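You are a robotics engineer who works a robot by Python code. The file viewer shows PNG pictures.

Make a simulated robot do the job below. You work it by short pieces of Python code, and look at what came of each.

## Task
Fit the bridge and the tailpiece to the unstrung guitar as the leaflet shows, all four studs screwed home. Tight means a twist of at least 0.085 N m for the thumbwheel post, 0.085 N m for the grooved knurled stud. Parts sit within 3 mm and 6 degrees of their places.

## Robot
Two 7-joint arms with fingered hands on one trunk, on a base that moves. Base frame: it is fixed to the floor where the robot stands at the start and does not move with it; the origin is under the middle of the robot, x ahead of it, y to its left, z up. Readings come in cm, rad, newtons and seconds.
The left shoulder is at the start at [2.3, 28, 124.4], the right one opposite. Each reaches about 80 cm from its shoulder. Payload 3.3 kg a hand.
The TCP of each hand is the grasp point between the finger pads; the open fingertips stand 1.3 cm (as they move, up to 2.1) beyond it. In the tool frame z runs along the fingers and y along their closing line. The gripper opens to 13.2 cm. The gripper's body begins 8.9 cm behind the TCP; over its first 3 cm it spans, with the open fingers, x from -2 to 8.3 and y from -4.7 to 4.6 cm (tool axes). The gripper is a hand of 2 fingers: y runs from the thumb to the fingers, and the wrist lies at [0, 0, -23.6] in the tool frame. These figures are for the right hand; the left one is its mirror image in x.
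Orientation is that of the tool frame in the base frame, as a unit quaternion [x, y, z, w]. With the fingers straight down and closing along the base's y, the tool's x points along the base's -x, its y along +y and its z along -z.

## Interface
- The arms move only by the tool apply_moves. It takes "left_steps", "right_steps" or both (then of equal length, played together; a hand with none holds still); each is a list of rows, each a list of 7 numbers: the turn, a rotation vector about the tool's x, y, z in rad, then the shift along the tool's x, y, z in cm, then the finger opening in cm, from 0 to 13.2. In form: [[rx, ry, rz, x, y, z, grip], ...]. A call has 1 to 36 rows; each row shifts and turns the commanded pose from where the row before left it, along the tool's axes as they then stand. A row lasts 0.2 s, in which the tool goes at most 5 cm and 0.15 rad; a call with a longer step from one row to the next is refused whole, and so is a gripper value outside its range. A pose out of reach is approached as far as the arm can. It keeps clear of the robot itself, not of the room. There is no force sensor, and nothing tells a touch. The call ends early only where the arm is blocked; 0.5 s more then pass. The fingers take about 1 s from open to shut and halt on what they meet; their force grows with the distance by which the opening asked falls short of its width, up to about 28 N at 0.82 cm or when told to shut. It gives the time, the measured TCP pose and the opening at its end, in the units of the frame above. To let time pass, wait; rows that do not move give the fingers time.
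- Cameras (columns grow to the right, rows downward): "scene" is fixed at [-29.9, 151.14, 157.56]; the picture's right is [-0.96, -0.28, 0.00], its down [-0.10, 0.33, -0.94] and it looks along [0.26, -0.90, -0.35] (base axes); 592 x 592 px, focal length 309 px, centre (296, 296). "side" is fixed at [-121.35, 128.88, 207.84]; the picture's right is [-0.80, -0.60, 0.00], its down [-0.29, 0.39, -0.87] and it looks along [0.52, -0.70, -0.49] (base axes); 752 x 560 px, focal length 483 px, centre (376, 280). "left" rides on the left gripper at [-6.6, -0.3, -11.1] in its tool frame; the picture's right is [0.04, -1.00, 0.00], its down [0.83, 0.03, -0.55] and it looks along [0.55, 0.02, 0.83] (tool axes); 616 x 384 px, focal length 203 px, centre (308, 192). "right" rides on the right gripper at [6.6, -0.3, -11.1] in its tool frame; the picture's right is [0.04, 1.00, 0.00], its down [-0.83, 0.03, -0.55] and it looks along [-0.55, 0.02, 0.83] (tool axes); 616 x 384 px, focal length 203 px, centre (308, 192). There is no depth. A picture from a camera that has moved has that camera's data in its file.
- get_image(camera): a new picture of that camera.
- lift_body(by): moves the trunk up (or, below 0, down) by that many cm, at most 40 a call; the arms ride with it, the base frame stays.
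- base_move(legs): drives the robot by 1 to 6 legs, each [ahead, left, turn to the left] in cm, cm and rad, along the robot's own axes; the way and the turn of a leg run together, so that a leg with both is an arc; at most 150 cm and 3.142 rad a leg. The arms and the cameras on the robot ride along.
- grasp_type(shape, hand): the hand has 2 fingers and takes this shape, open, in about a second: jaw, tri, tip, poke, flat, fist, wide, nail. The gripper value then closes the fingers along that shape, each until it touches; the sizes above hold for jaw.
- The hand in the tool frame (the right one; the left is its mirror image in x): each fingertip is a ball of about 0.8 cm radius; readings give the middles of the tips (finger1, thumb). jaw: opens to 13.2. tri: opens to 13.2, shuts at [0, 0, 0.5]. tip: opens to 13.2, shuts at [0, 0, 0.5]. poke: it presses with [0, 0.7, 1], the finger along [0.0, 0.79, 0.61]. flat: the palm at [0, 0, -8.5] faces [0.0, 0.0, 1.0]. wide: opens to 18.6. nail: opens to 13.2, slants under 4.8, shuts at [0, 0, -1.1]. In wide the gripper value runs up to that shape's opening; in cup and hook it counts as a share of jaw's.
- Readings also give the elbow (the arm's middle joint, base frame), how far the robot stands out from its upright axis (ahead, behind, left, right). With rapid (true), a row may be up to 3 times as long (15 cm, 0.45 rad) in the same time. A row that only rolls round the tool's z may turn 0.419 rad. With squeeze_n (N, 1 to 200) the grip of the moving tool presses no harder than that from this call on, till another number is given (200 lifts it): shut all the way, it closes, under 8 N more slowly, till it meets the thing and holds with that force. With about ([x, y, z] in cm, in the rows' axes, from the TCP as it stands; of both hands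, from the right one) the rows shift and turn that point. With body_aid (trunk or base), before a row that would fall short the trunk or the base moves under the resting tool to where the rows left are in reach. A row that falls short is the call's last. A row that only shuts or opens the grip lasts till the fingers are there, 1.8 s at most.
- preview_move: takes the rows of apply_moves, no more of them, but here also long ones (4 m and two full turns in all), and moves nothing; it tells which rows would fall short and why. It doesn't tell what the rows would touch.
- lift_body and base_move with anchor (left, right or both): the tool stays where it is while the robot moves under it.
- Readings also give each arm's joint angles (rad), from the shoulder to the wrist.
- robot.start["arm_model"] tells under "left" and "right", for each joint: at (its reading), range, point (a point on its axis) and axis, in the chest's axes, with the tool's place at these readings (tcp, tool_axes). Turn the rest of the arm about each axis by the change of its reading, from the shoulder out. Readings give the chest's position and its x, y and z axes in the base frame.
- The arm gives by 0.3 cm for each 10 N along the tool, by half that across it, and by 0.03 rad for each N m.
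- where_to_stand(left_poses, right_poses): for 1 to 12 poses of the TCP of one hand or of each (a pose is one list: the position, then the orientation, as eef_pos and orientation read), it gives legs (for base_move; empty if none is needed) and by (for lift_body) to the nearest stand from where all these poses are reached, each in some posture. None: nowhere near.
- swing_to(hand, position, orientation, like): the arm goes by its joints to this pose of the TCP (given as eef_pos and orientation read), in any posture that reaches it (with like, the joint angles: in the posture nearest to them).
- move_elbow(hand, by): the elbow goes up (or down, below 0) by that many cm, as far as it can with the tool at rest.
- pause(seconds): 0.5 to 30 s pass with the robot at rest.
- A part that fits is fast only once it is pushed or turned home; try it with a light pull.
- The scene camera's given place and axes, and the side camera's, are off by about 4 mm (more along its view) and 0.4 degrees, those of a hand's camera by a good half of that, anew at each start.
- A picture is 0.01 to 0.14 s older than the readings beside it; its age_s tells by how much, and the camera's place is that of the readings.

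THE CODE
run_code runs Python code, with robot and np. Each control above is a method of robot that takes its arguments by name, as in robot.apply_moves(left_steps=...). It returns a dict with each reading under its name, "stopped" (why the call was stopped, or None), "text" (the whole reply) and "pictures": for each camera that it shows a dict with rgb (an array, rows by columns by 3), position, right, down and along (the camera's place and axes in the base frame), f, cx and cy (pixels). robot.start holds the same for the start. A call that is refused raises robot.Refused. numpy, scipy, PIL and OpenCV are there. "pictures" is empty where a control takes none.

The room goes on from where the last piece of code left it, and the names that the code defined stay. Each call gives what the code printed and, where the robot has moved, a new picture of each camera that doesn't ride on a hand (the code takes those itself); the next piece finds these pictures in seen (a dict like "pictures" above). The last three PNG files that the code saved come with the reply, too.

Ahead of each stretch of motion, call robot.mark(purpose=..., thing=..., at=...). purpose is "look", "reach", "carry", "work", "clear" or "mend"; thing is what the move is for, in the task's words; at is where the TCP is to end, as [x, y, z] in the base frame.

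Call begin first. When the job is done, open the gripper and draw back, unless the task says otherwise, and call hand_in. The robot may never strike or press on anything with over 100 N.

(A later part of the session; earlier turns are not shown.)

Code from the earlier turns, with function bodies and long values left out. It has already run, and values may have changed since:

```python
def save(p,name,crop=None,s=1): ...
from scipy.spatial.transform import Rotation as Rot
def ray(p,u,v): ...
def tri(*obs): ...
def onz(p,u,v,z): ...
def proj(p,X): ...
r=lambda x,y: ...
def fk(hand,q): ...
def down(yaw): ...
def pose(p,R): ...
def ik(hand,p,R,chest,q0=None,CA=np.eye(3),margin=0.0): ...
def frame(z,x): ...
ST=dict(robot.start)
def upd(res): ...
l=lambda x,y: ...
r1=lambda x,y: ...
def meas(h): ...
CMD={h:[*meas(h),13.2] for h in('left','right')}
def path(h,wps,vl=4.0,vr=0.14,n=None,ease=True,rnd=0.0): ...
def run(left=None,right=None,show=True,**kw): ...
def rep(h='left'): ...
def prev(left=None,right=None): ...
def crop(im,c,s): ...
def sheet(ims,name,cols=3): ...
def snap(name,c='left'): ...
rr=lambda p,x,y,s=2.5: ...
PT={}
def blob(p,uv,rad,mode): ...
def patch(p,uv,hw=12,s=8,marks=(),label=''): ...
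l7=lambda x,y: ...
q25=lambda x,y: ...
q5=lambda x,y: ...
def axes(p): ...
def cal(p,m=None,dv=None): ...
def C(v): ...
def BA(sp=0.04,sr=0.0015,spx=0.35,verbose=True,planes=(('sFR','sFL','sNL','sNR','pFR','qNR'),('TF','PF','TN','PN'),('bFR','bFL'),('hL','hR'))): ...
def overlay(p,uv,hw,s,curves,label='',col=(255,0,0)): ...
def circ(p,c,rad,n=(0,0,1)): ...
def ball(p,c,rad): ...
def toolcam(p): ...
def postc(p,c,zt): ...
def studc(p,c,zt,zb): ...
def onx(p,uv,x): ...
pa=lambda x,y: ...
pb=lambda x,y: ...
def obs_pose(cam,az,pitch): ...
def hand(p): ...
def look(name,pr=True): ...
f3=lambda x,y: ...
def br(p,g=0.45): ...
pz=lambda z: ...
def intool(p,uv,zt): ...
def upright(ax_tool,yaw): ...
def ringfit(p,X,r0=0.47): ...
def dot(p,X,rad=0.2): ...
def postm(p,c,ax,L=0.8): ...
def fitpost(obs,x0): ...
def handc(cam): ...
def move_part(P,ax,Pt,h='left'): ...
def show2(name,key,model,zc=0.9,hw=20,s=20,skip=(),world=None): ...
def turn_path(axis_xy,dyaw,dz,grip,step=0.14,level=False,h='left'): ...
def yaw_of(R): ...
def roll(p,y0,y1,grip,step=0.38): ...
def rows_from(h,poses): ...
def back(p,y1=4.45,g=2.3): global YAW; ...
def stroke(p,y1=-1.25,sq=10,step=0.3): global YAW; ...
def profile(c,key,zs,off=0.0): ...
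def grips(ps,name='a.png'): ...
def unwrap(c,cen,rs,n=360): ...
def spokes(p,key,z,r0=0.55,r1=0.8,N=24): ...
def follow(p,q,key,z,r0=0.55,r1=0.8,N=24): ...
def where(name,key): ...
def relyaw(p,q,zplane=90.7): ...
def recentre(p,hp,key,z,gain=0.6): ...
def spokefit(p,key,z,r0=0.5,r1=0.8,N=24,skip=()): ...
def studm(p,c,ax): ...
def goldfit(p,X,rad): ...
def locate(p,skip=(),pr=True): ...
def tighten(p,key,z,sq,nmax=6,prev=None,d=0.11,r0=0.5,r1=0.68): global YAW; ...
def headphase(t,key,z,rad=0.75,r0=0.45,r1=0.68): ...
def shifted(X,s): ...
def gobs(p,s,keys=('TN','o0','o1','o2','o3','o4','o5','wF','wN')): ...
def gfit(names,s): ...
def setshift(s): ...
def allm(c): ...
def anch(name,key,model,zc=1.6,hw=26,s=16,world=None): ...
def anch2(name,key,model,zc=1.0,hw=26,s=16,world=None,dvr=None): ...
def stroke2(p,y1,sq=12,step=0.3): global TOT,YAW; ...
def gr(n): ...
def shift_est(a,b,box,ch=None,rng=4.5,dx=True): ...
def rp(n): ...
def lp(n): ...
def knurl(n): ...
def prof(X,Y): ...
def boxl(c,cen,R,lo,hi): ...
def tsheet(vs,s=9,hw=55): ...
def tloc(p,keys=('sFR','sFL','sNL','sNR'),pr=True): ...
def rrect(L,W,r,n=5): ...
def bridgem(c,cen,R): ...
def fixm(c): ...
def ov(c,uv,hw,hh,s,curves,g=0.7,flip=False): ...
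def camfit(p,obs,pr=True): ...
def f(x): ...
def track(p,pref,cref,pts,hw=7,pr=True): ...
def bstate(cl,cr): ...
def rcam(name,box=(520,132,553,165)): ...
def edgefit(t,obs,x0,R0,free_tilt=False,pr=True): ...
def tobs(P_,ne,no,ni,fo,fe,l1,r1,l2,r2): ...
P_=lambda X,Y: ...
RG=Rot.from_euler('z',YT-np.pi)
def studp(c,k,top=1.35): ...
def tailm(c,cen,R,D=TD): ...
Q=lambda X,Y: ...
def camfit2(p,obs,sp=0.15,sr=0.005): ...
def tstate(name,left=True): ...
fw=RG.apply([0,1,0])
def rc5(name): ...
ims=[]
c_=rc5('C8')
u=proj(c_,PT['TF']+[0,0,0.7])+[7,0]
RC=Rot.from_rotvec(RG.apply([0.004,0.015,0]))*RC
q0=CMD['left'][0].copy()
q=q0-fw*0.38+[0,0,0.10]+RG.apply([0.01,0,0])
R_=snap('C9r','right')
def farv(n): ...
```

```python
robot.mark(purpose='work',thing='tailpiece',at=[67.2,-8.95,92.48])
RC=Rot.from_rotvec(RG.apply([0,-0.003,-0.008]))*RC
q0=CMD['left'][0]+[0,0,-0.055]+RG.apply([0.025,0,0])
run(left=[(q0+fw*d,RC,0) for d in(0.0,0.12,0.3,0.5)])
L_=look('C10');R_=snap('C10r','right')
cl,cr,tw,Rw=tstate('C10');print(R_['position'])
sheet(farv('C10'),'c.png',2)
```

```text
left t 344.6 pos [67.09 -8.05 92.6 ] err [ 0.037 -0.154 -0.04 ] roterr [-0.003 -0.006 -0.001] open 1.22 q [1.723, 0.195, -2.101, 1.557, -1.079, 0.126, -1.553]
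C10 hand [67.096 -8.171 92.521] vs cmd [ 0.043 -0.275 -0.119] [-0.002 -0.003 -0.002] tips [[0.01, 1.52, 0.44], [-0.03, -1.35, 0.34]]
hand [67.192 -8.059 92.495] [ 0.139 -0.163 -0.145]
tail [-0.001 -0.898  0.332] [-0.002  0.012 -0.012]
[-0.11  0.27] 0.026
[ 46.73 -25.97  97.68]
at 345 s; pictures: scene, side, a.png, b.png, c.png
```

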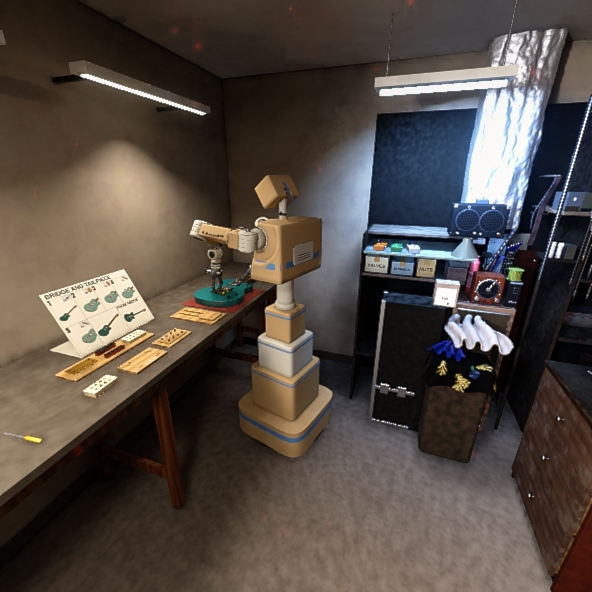

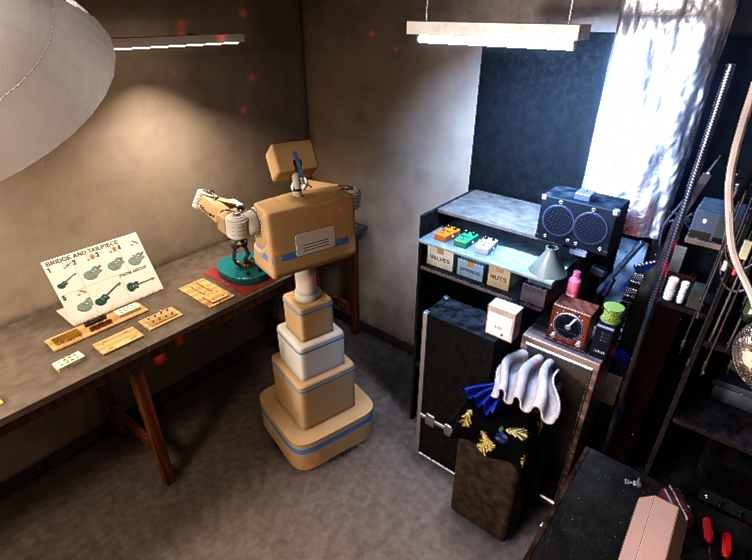

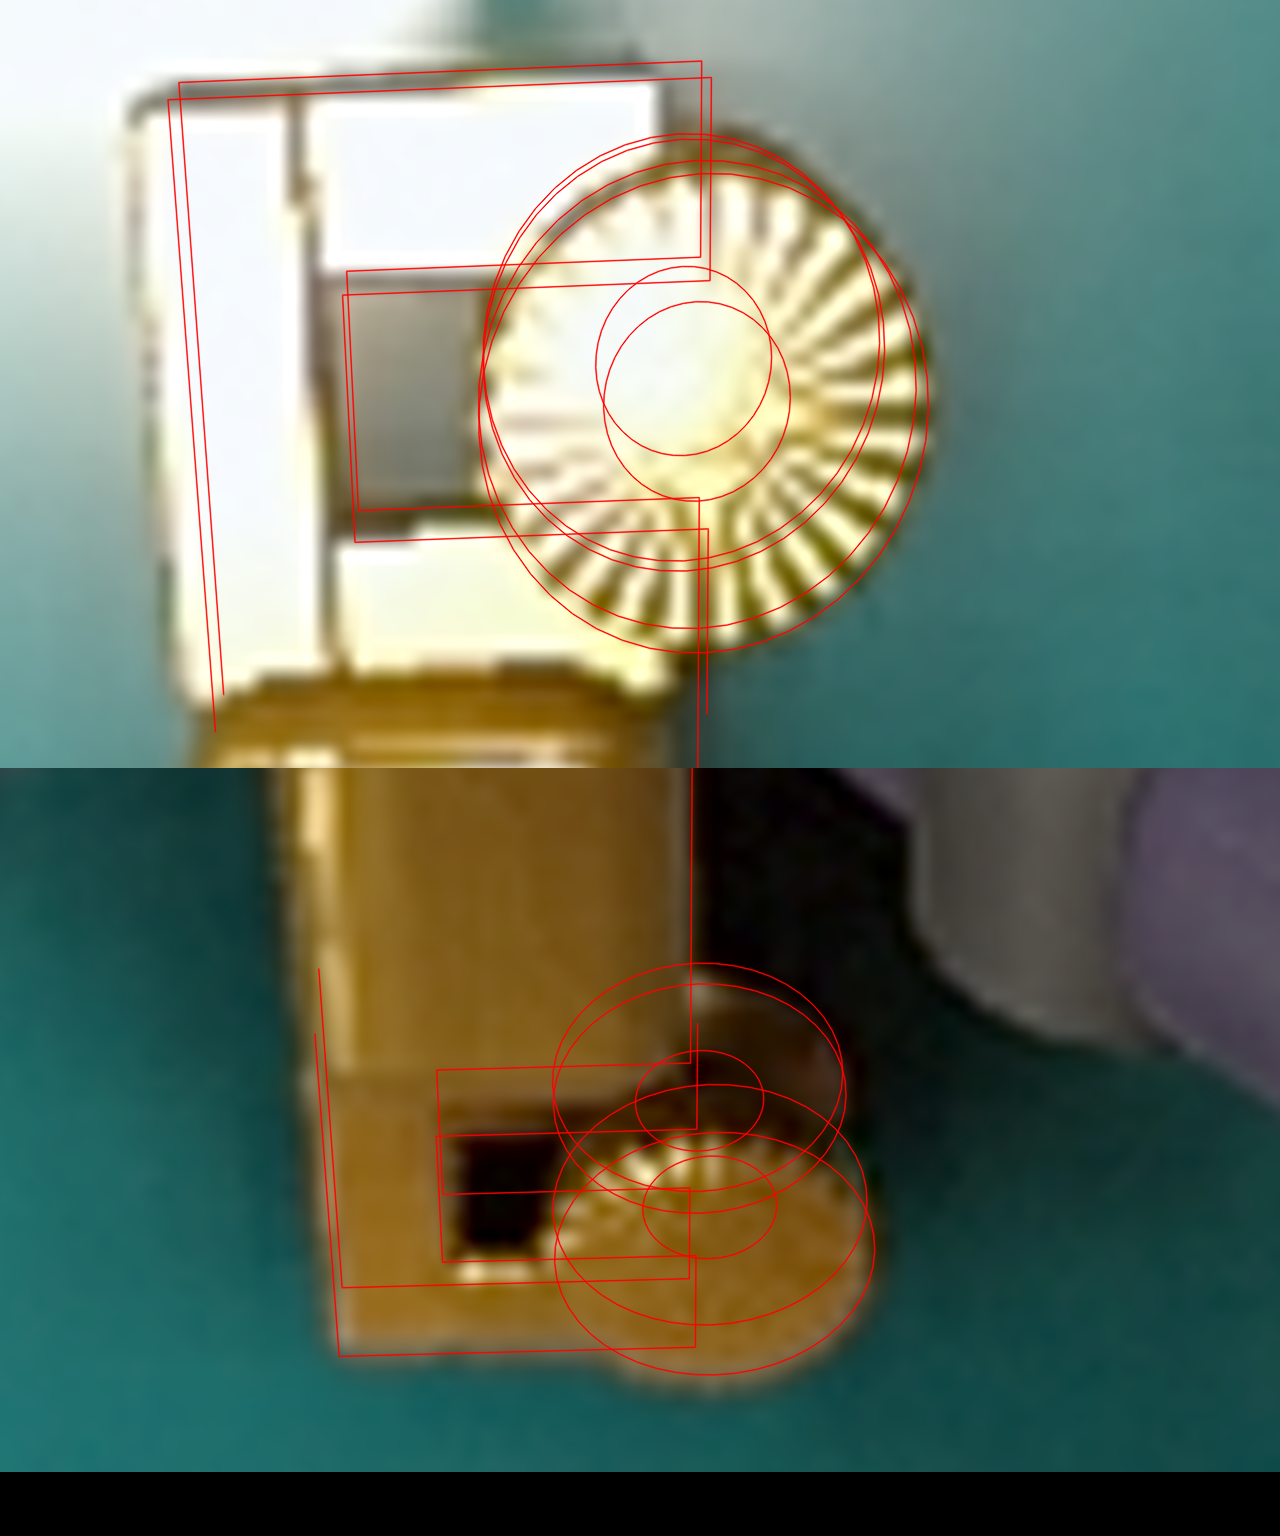

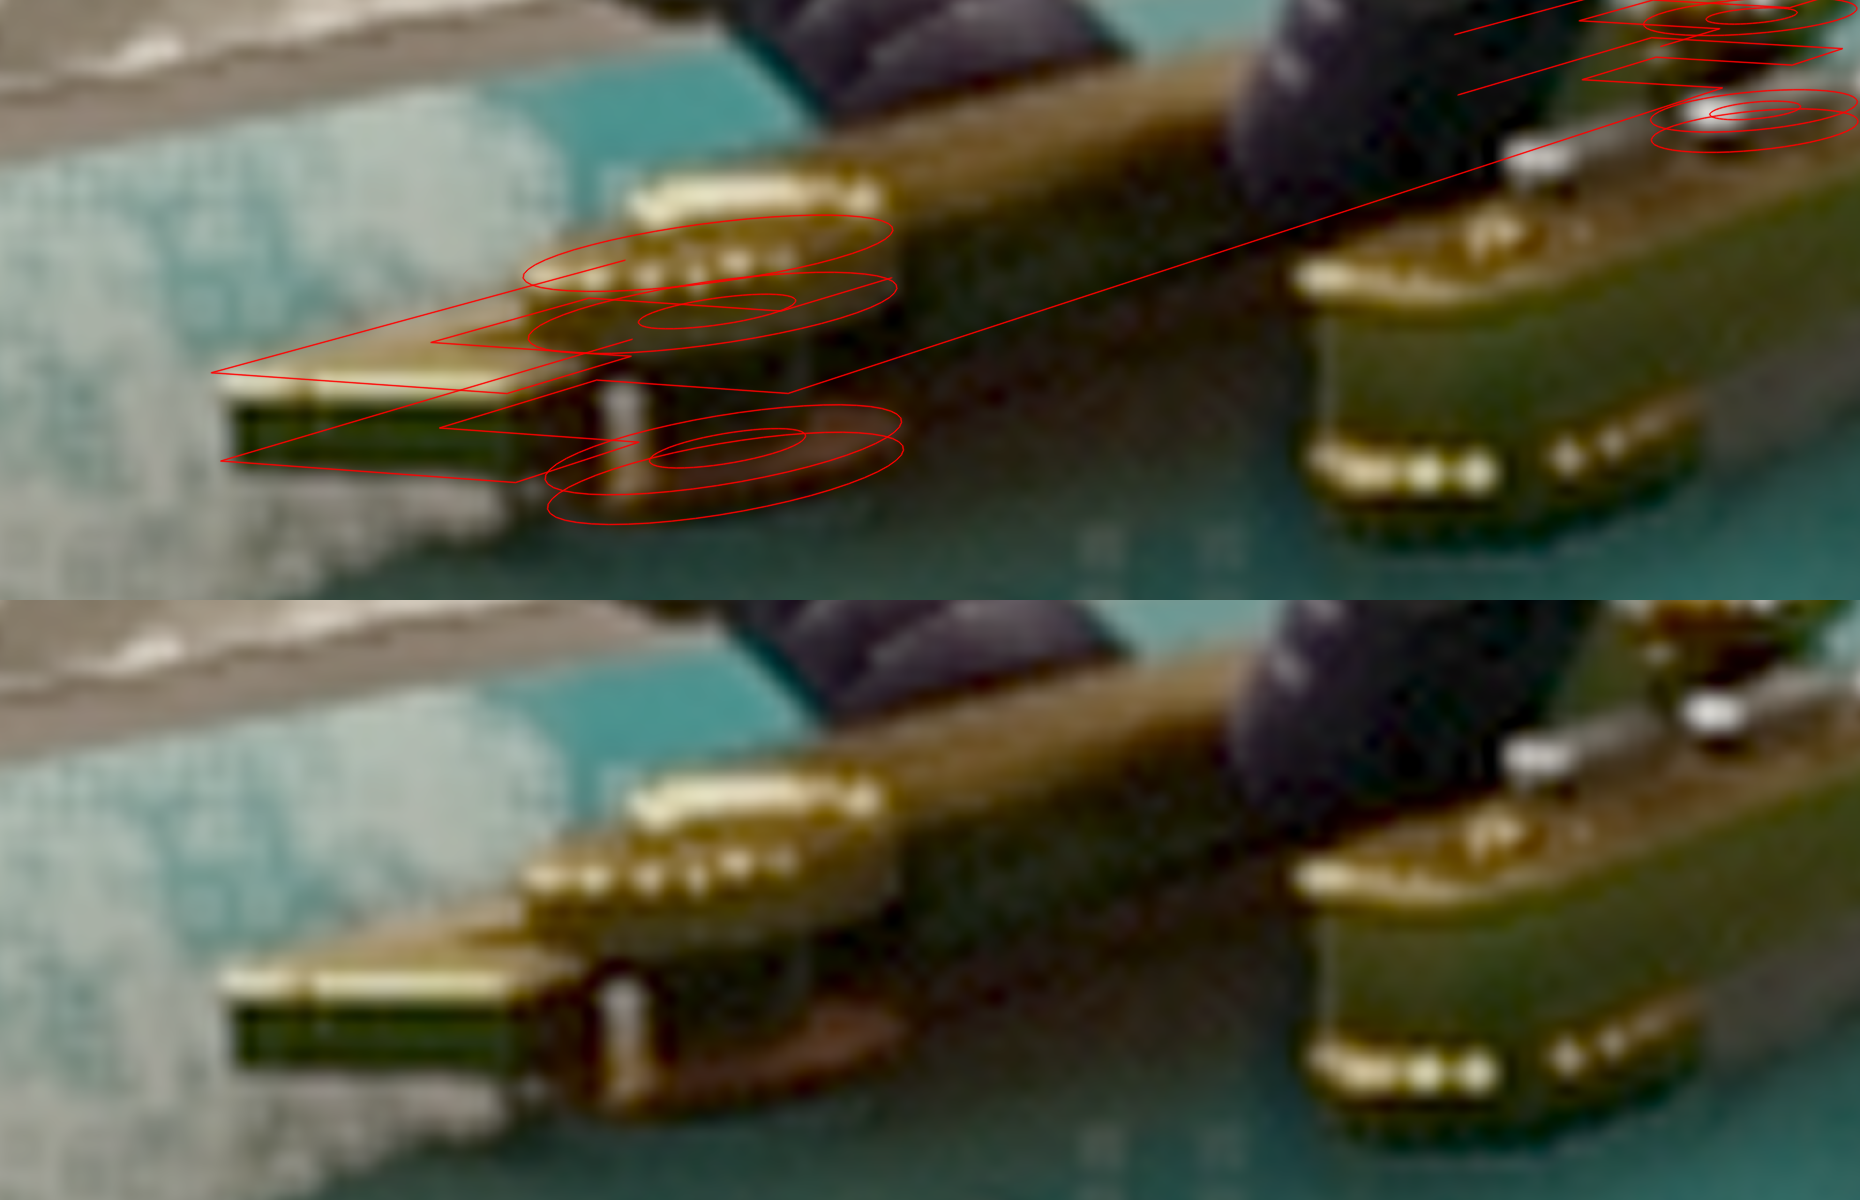

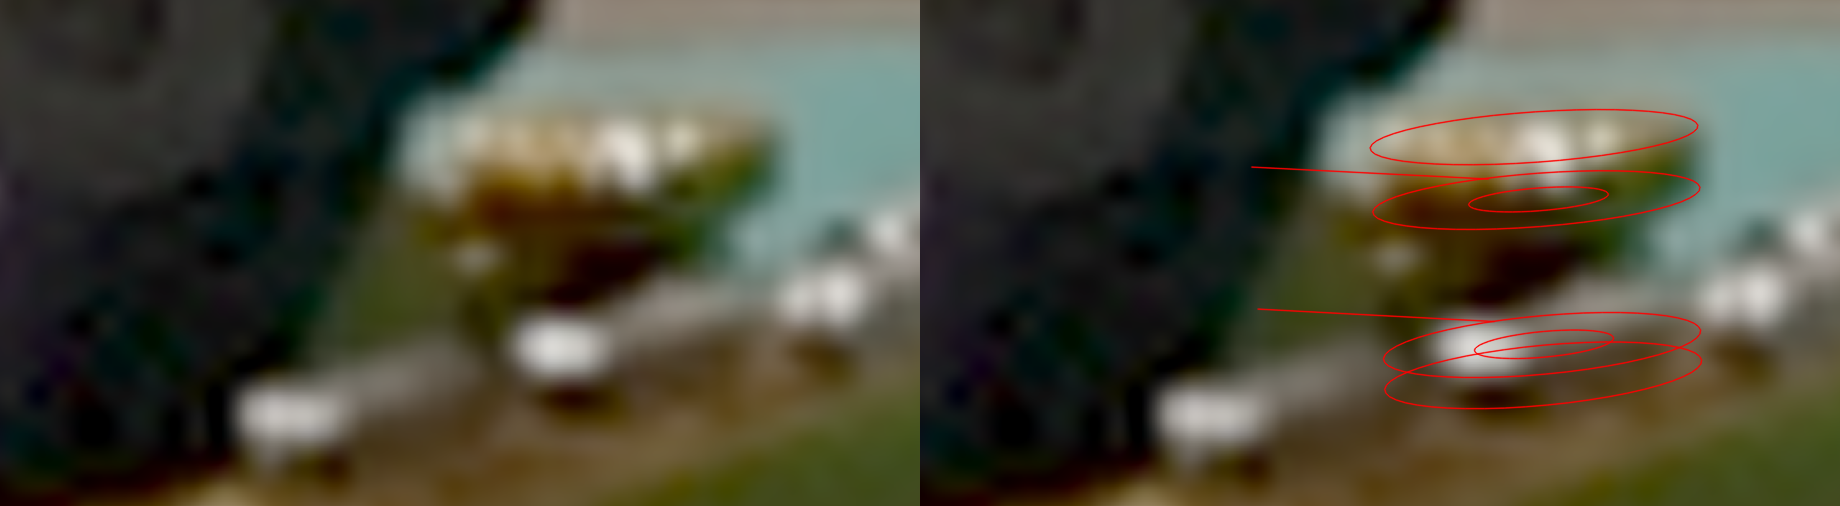

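```python
q0=CMD['left'][0]+RG.apply([-0.01,0,-0.02])
run(left=[(q0+fw*d,RC,0) for d in(0.12,0.35,0.6,0.8,0.95,1.03)])
L_=look('C11');R_=snap('C11r','right')
cl,cr,tw,Rw=tstate('C11');print(R_['position'])
save(br(L_,0.7),'c.png',crop=(220,60,460,260),s=6)
```

```text
left t 345.8 pos [67.21 -8.98 92.41] err [ 0.214 -0.056 -0.21 ] roterr [-0.001 -0.006  0.001] open 1.22 q [1.716, 0.162, -2.098, 1.52, -1.082, 0.138, -1.555]
C11 hand [67.224 -8.992 92.278] vs cmd [ 0.227 -0.068 -0.341] [-0.    -0.002 -0.001] tips [[0.01, 1.52, 0.44], [-0.03, -1.35, 0.34]]
hand [67.202 -8.966 92.43 ] [ 0.206 -0.042 -0.19 ]
tail [-0.069  0.006  0.267] [-0.003  0.011 -0.012]
[-0.4   0.32] 0.041
[ 46.72 -25.95  97.68]
at 346 s; pictures: scene, side, a.png, b.png, c.png
```

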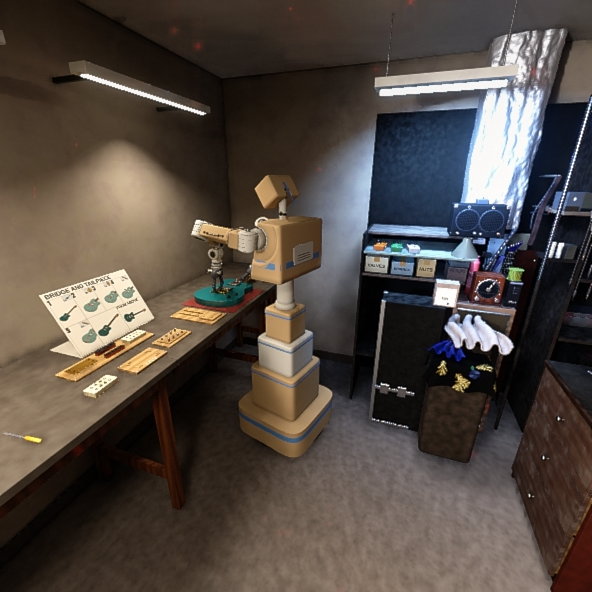

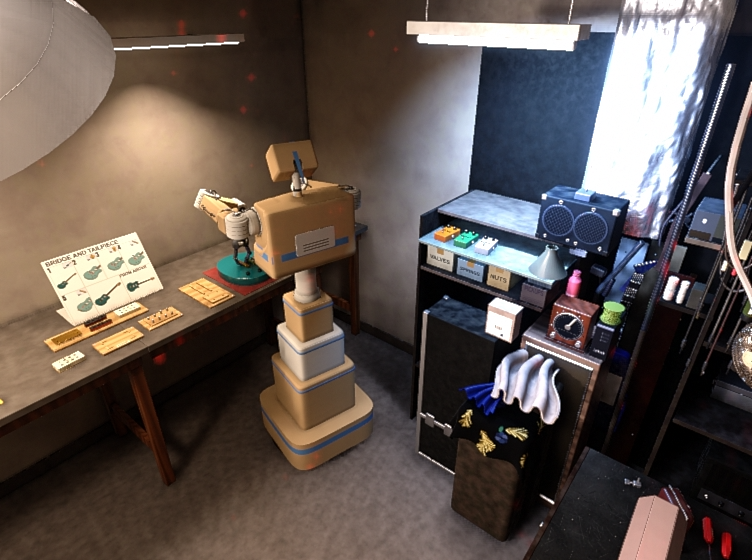

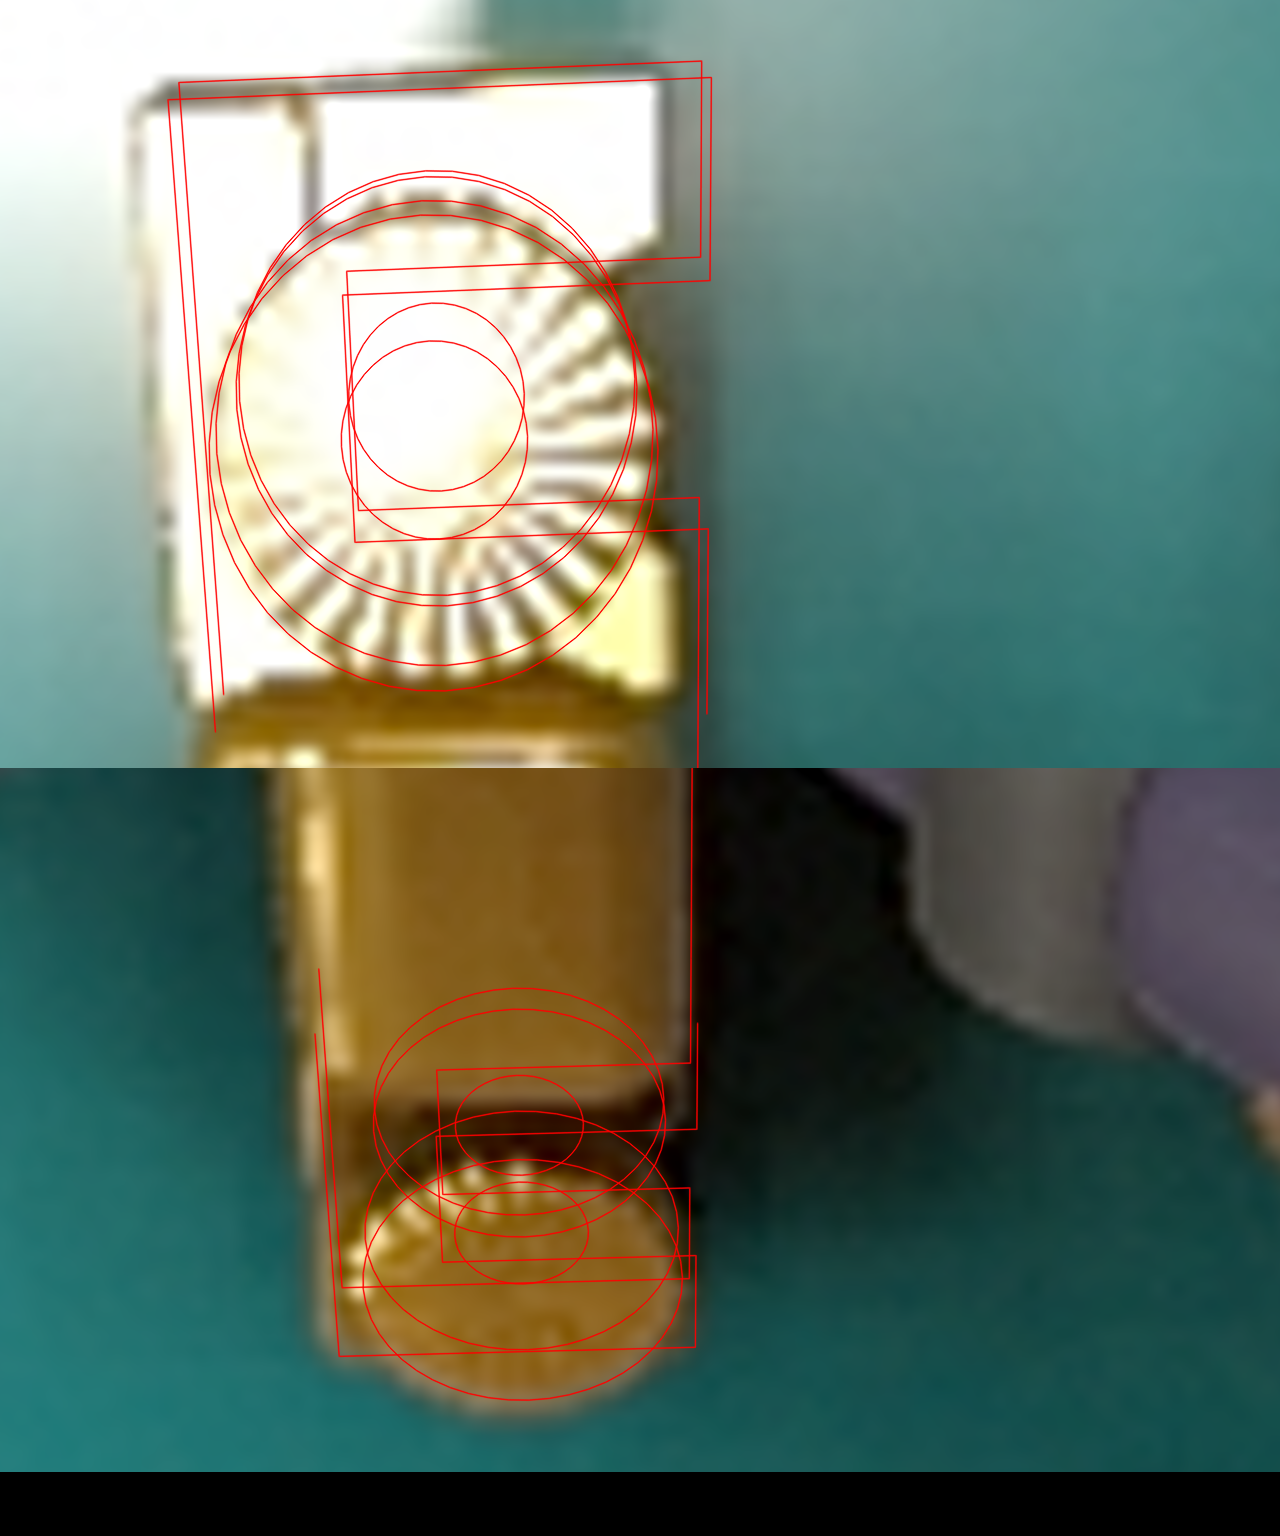

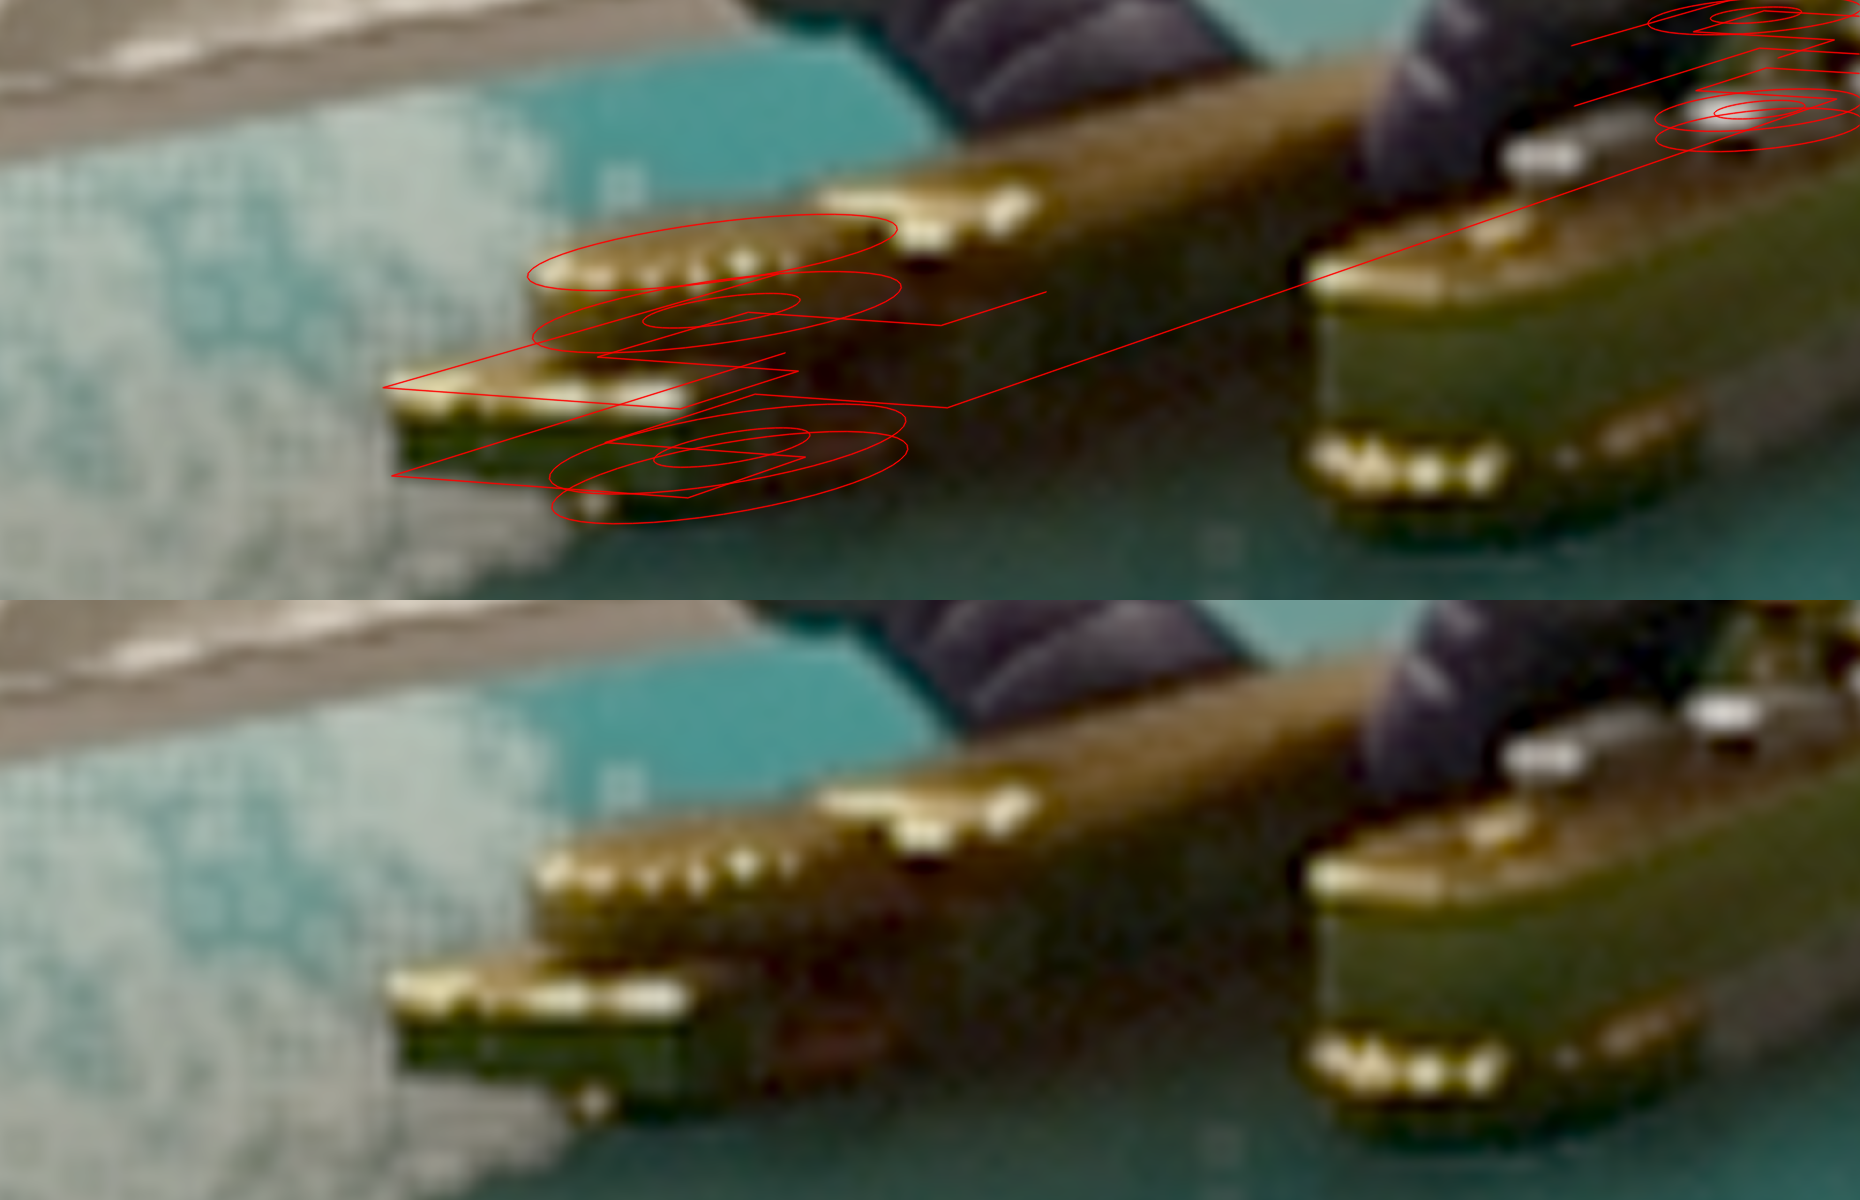

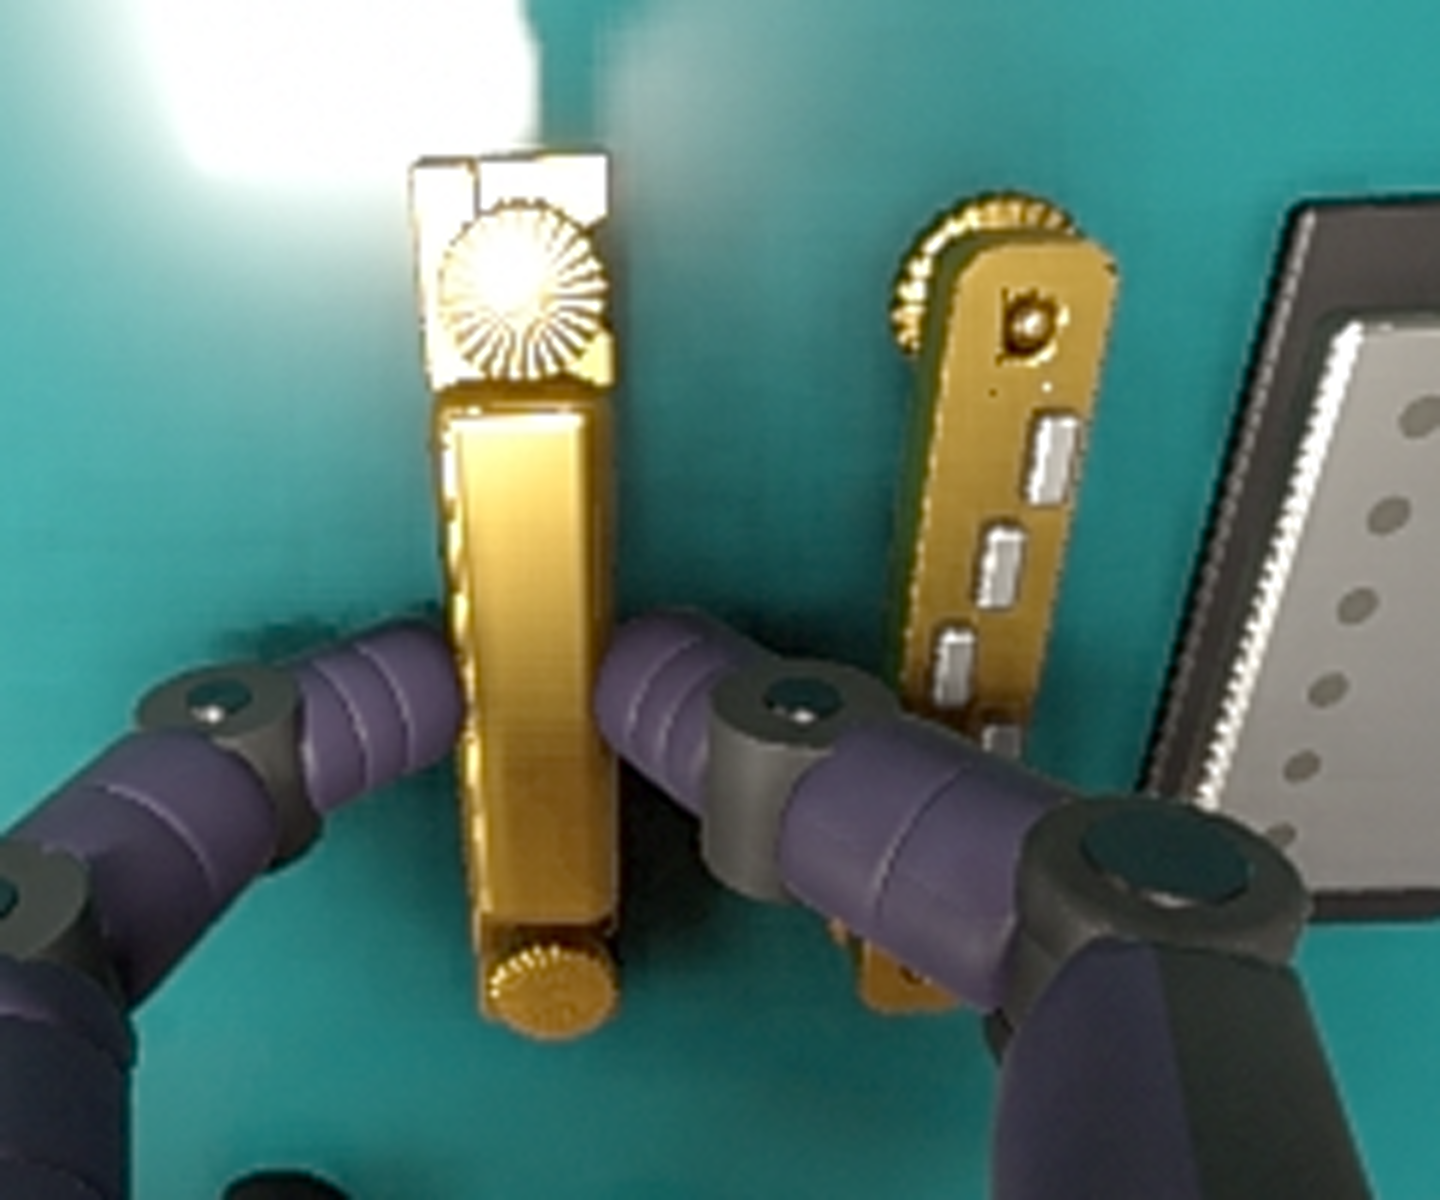

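```python
q0=CMD['left'][0]+RG.apply([0.05,0,0])
run(left=[(q0+fw*d,RC,0) for d in(0.08,0.16)])
L_=look('C12');R_=snap('C12r','right')
cl,cr,tw,Rw=tstate('C12');print(R_['position'])
```

```text
left t 346.4 pos [67.19 -9.01 92.41] err [ 0.254  0.07  -0.21 ] roterr [ 0.001 -0.006  0.001] open 1.2 q [1.716, 0.159, -2.096, 1.518, -1.086, 0.138, -1.552]
C12 hand [67.16  -9.089 92.421] vs cmd [ 0.224 -0.009 -0.199] [ 0.002 -0.004 -0.001] tips [[0.01, 1.52, 0.44], [-0.03, -1.35, 0.34]]
hand [67.172 -8.996 92.442] [ 0.236  0.084 -0.177]
tail [-0.042  0.034  0.279] [-0.006  0.012 -0.012]
[-0.48  0.2 ] 0.038
[ 46.76 -25.91  97.68]
at 346 s; pictures: scene, side, a.png, b.png
```

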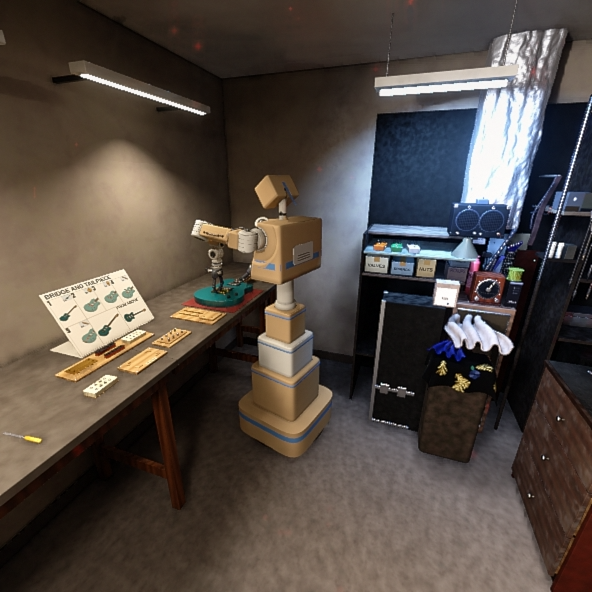

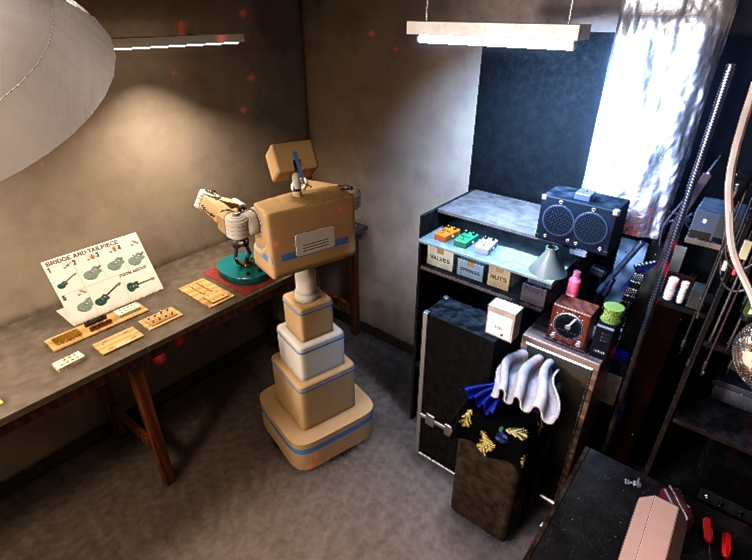

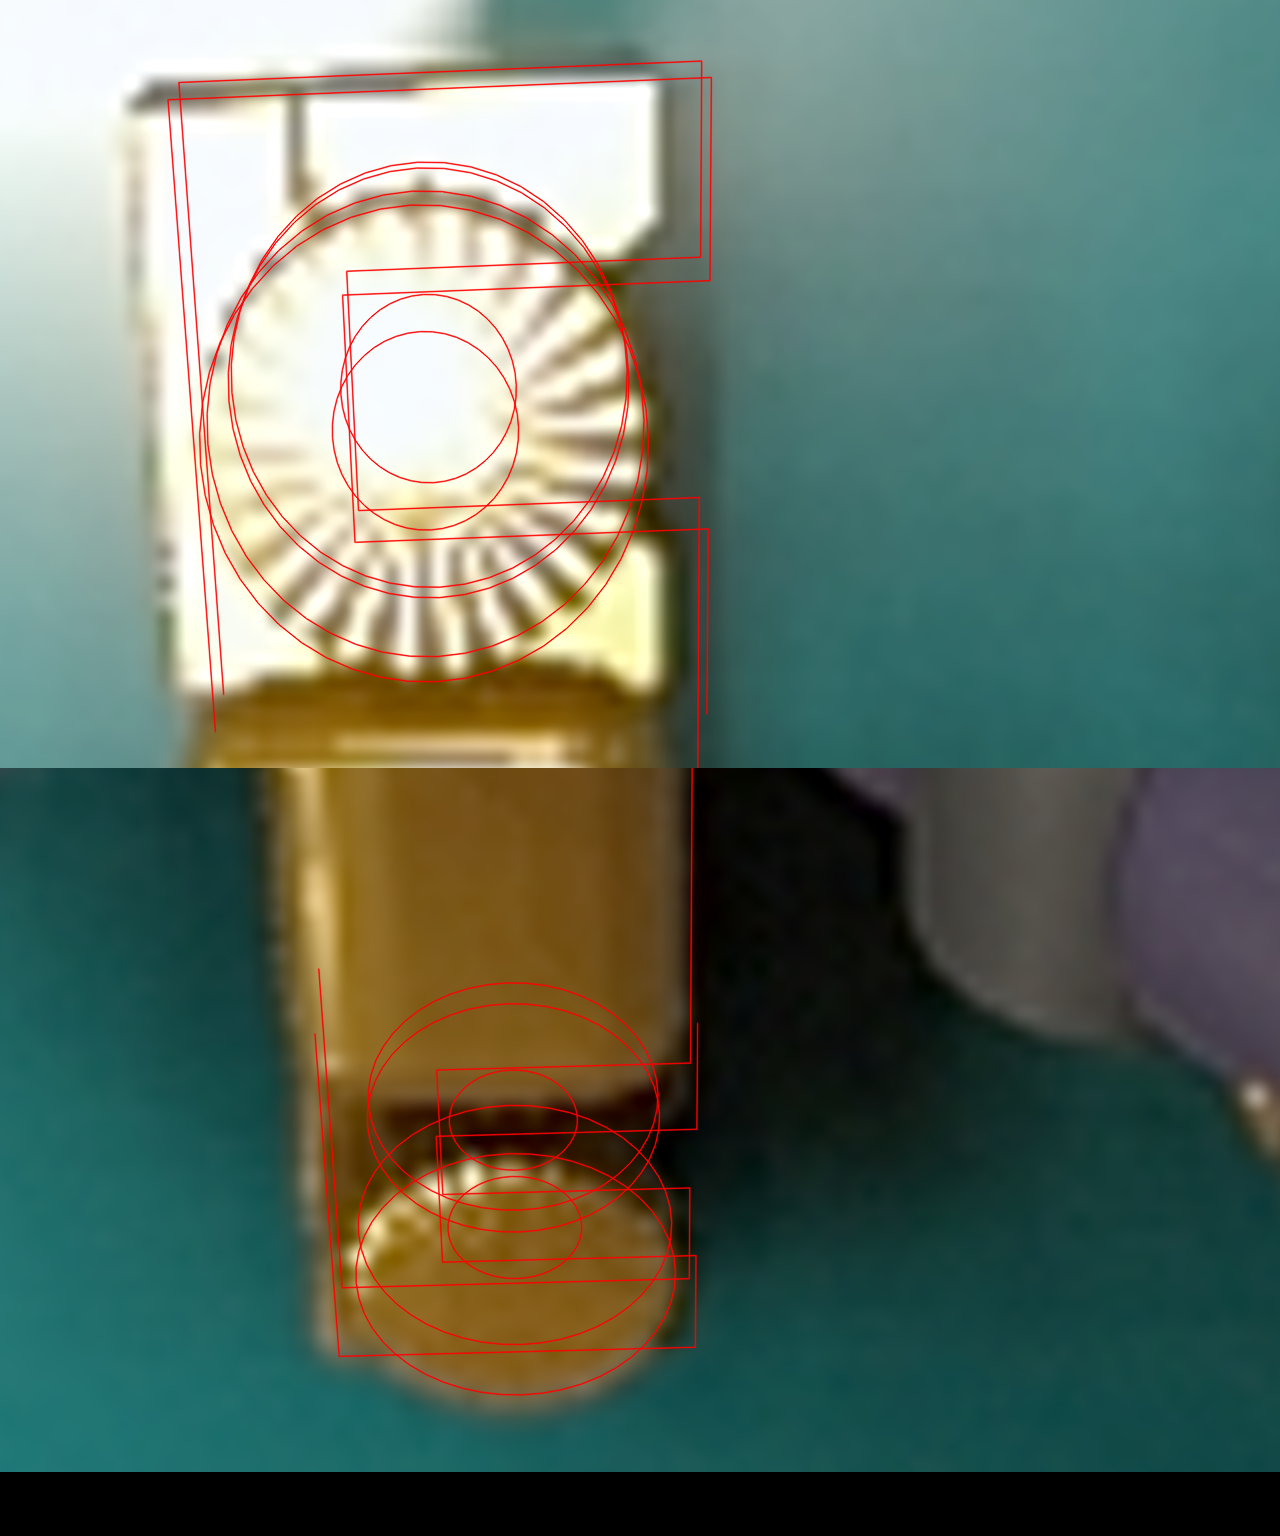

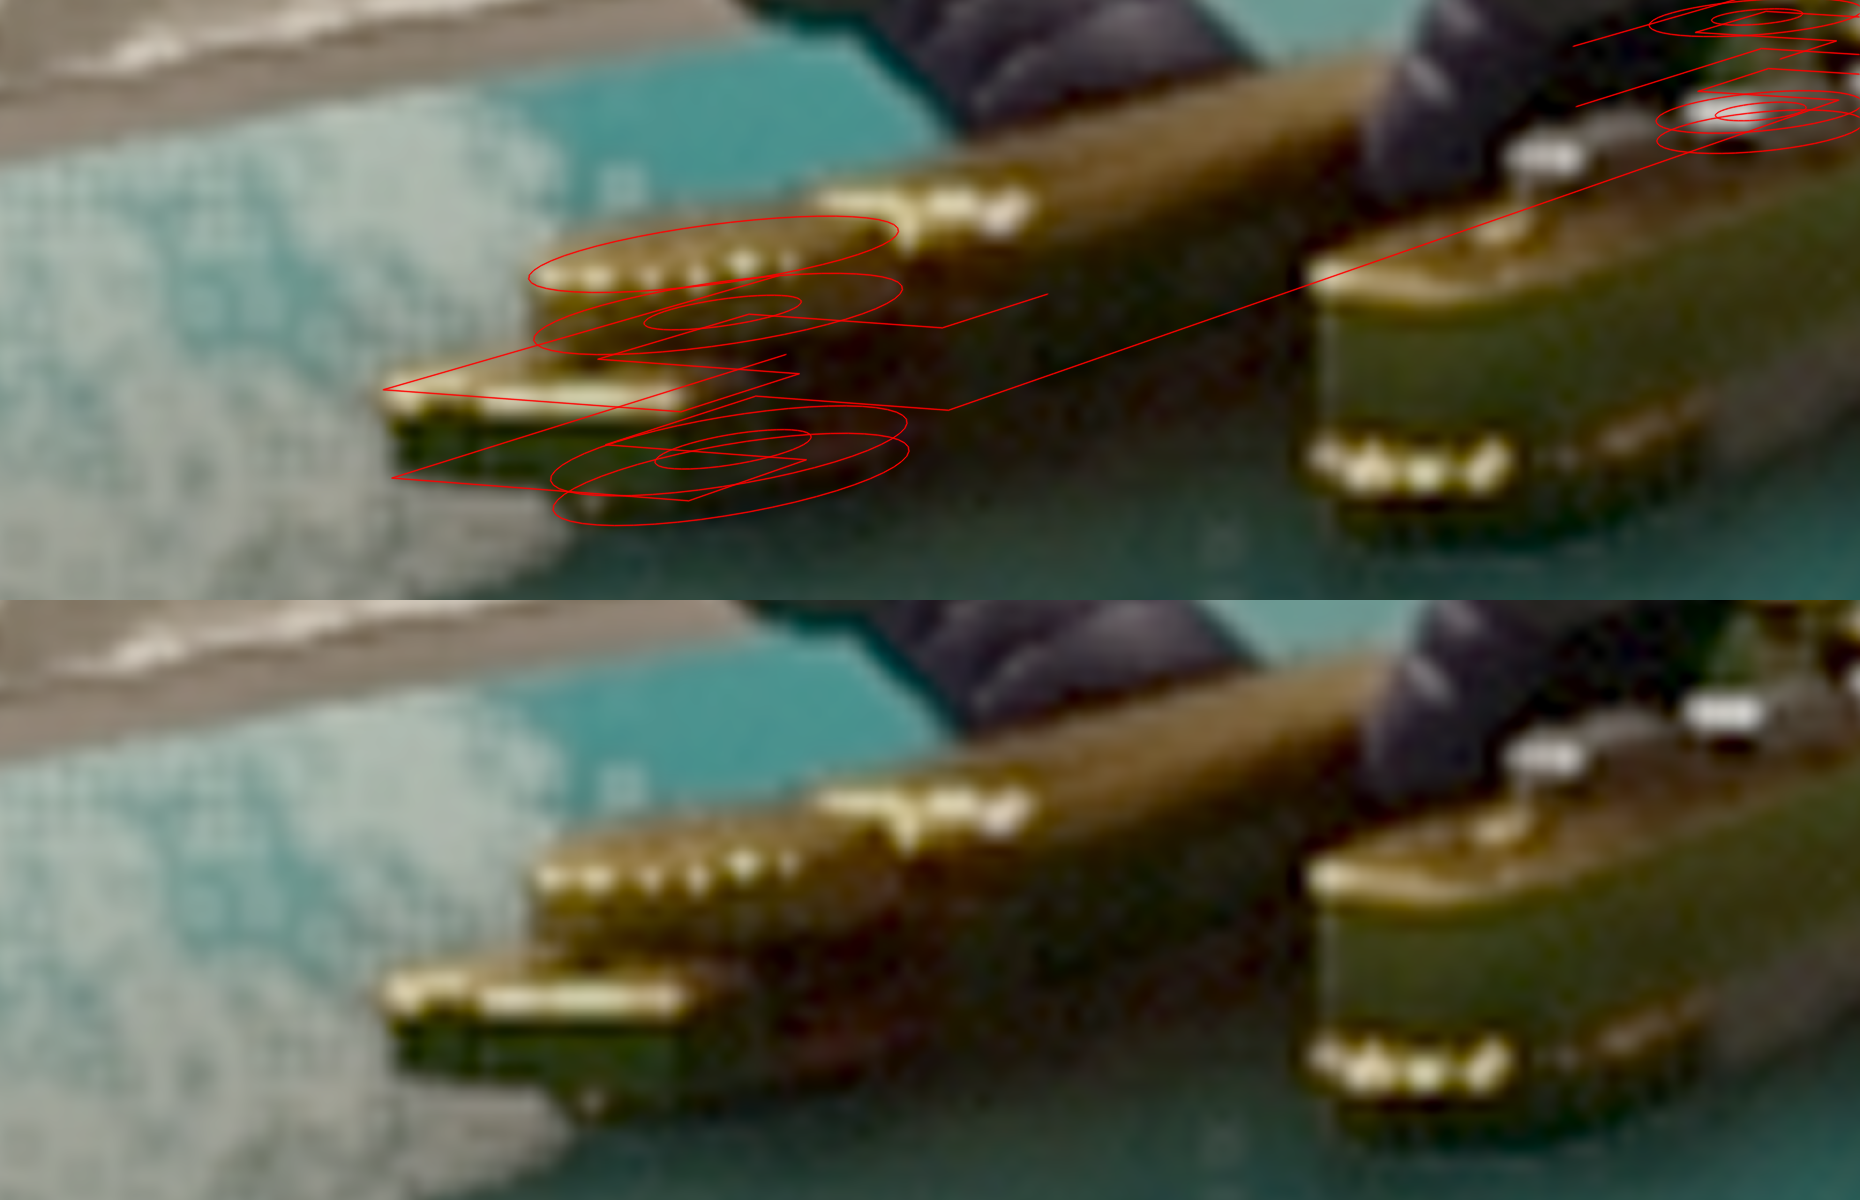

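```python
robot.mark(purpose='clear',thing='tailpiece',at=[67.2,-8.9,98.0])
q=CMD['left'][0]-fw*0.2
run(left=[(q,RC,0)],show=False)
run(left=[(q,RC,2.25)],show=False);print(ST['left_opening'])
if ST['left_opening']>2.0:
    run(left=[(q+[0,0,0.5],RC,2.25),(q+[0,0,1.4],RC,2.25),(q+[0,0,2.8],RC,3.0),(q+[0,0,4.4],RC,5.0),(q+[0,0,5.4],RC,7.0)])
L_=look('D0');R_=snap('D0r','right')
save(br(L_,0.75),'a.png',crop=(200,50,460,240),s=7)
save(np.rot90(br(R_,0.55)['rgb'],2),'b.png',crop=(60,195,250,275),s=10)
```

```text
2.09
left t 349.5 pos [67.1  -8.92 97.92] err [ 0.151 -0.039 -0.1  ] roterr [-0.003 -0.004 -0.003] open 6.87 q [1.833, 0.194, -2.033, 1.593, -1.161, 0.216, -1.524]
D0 hand [67.202 -9.064 97.696] vs cmd [ 0.252 -0.183 -0.324] [-0.003 -0.004 -0.002] tips [[0.02, 4.21, 0.5], [0.01, -4.29, 0.49]]
at 349 s; pictures: scene, side, a.png, b.png
```

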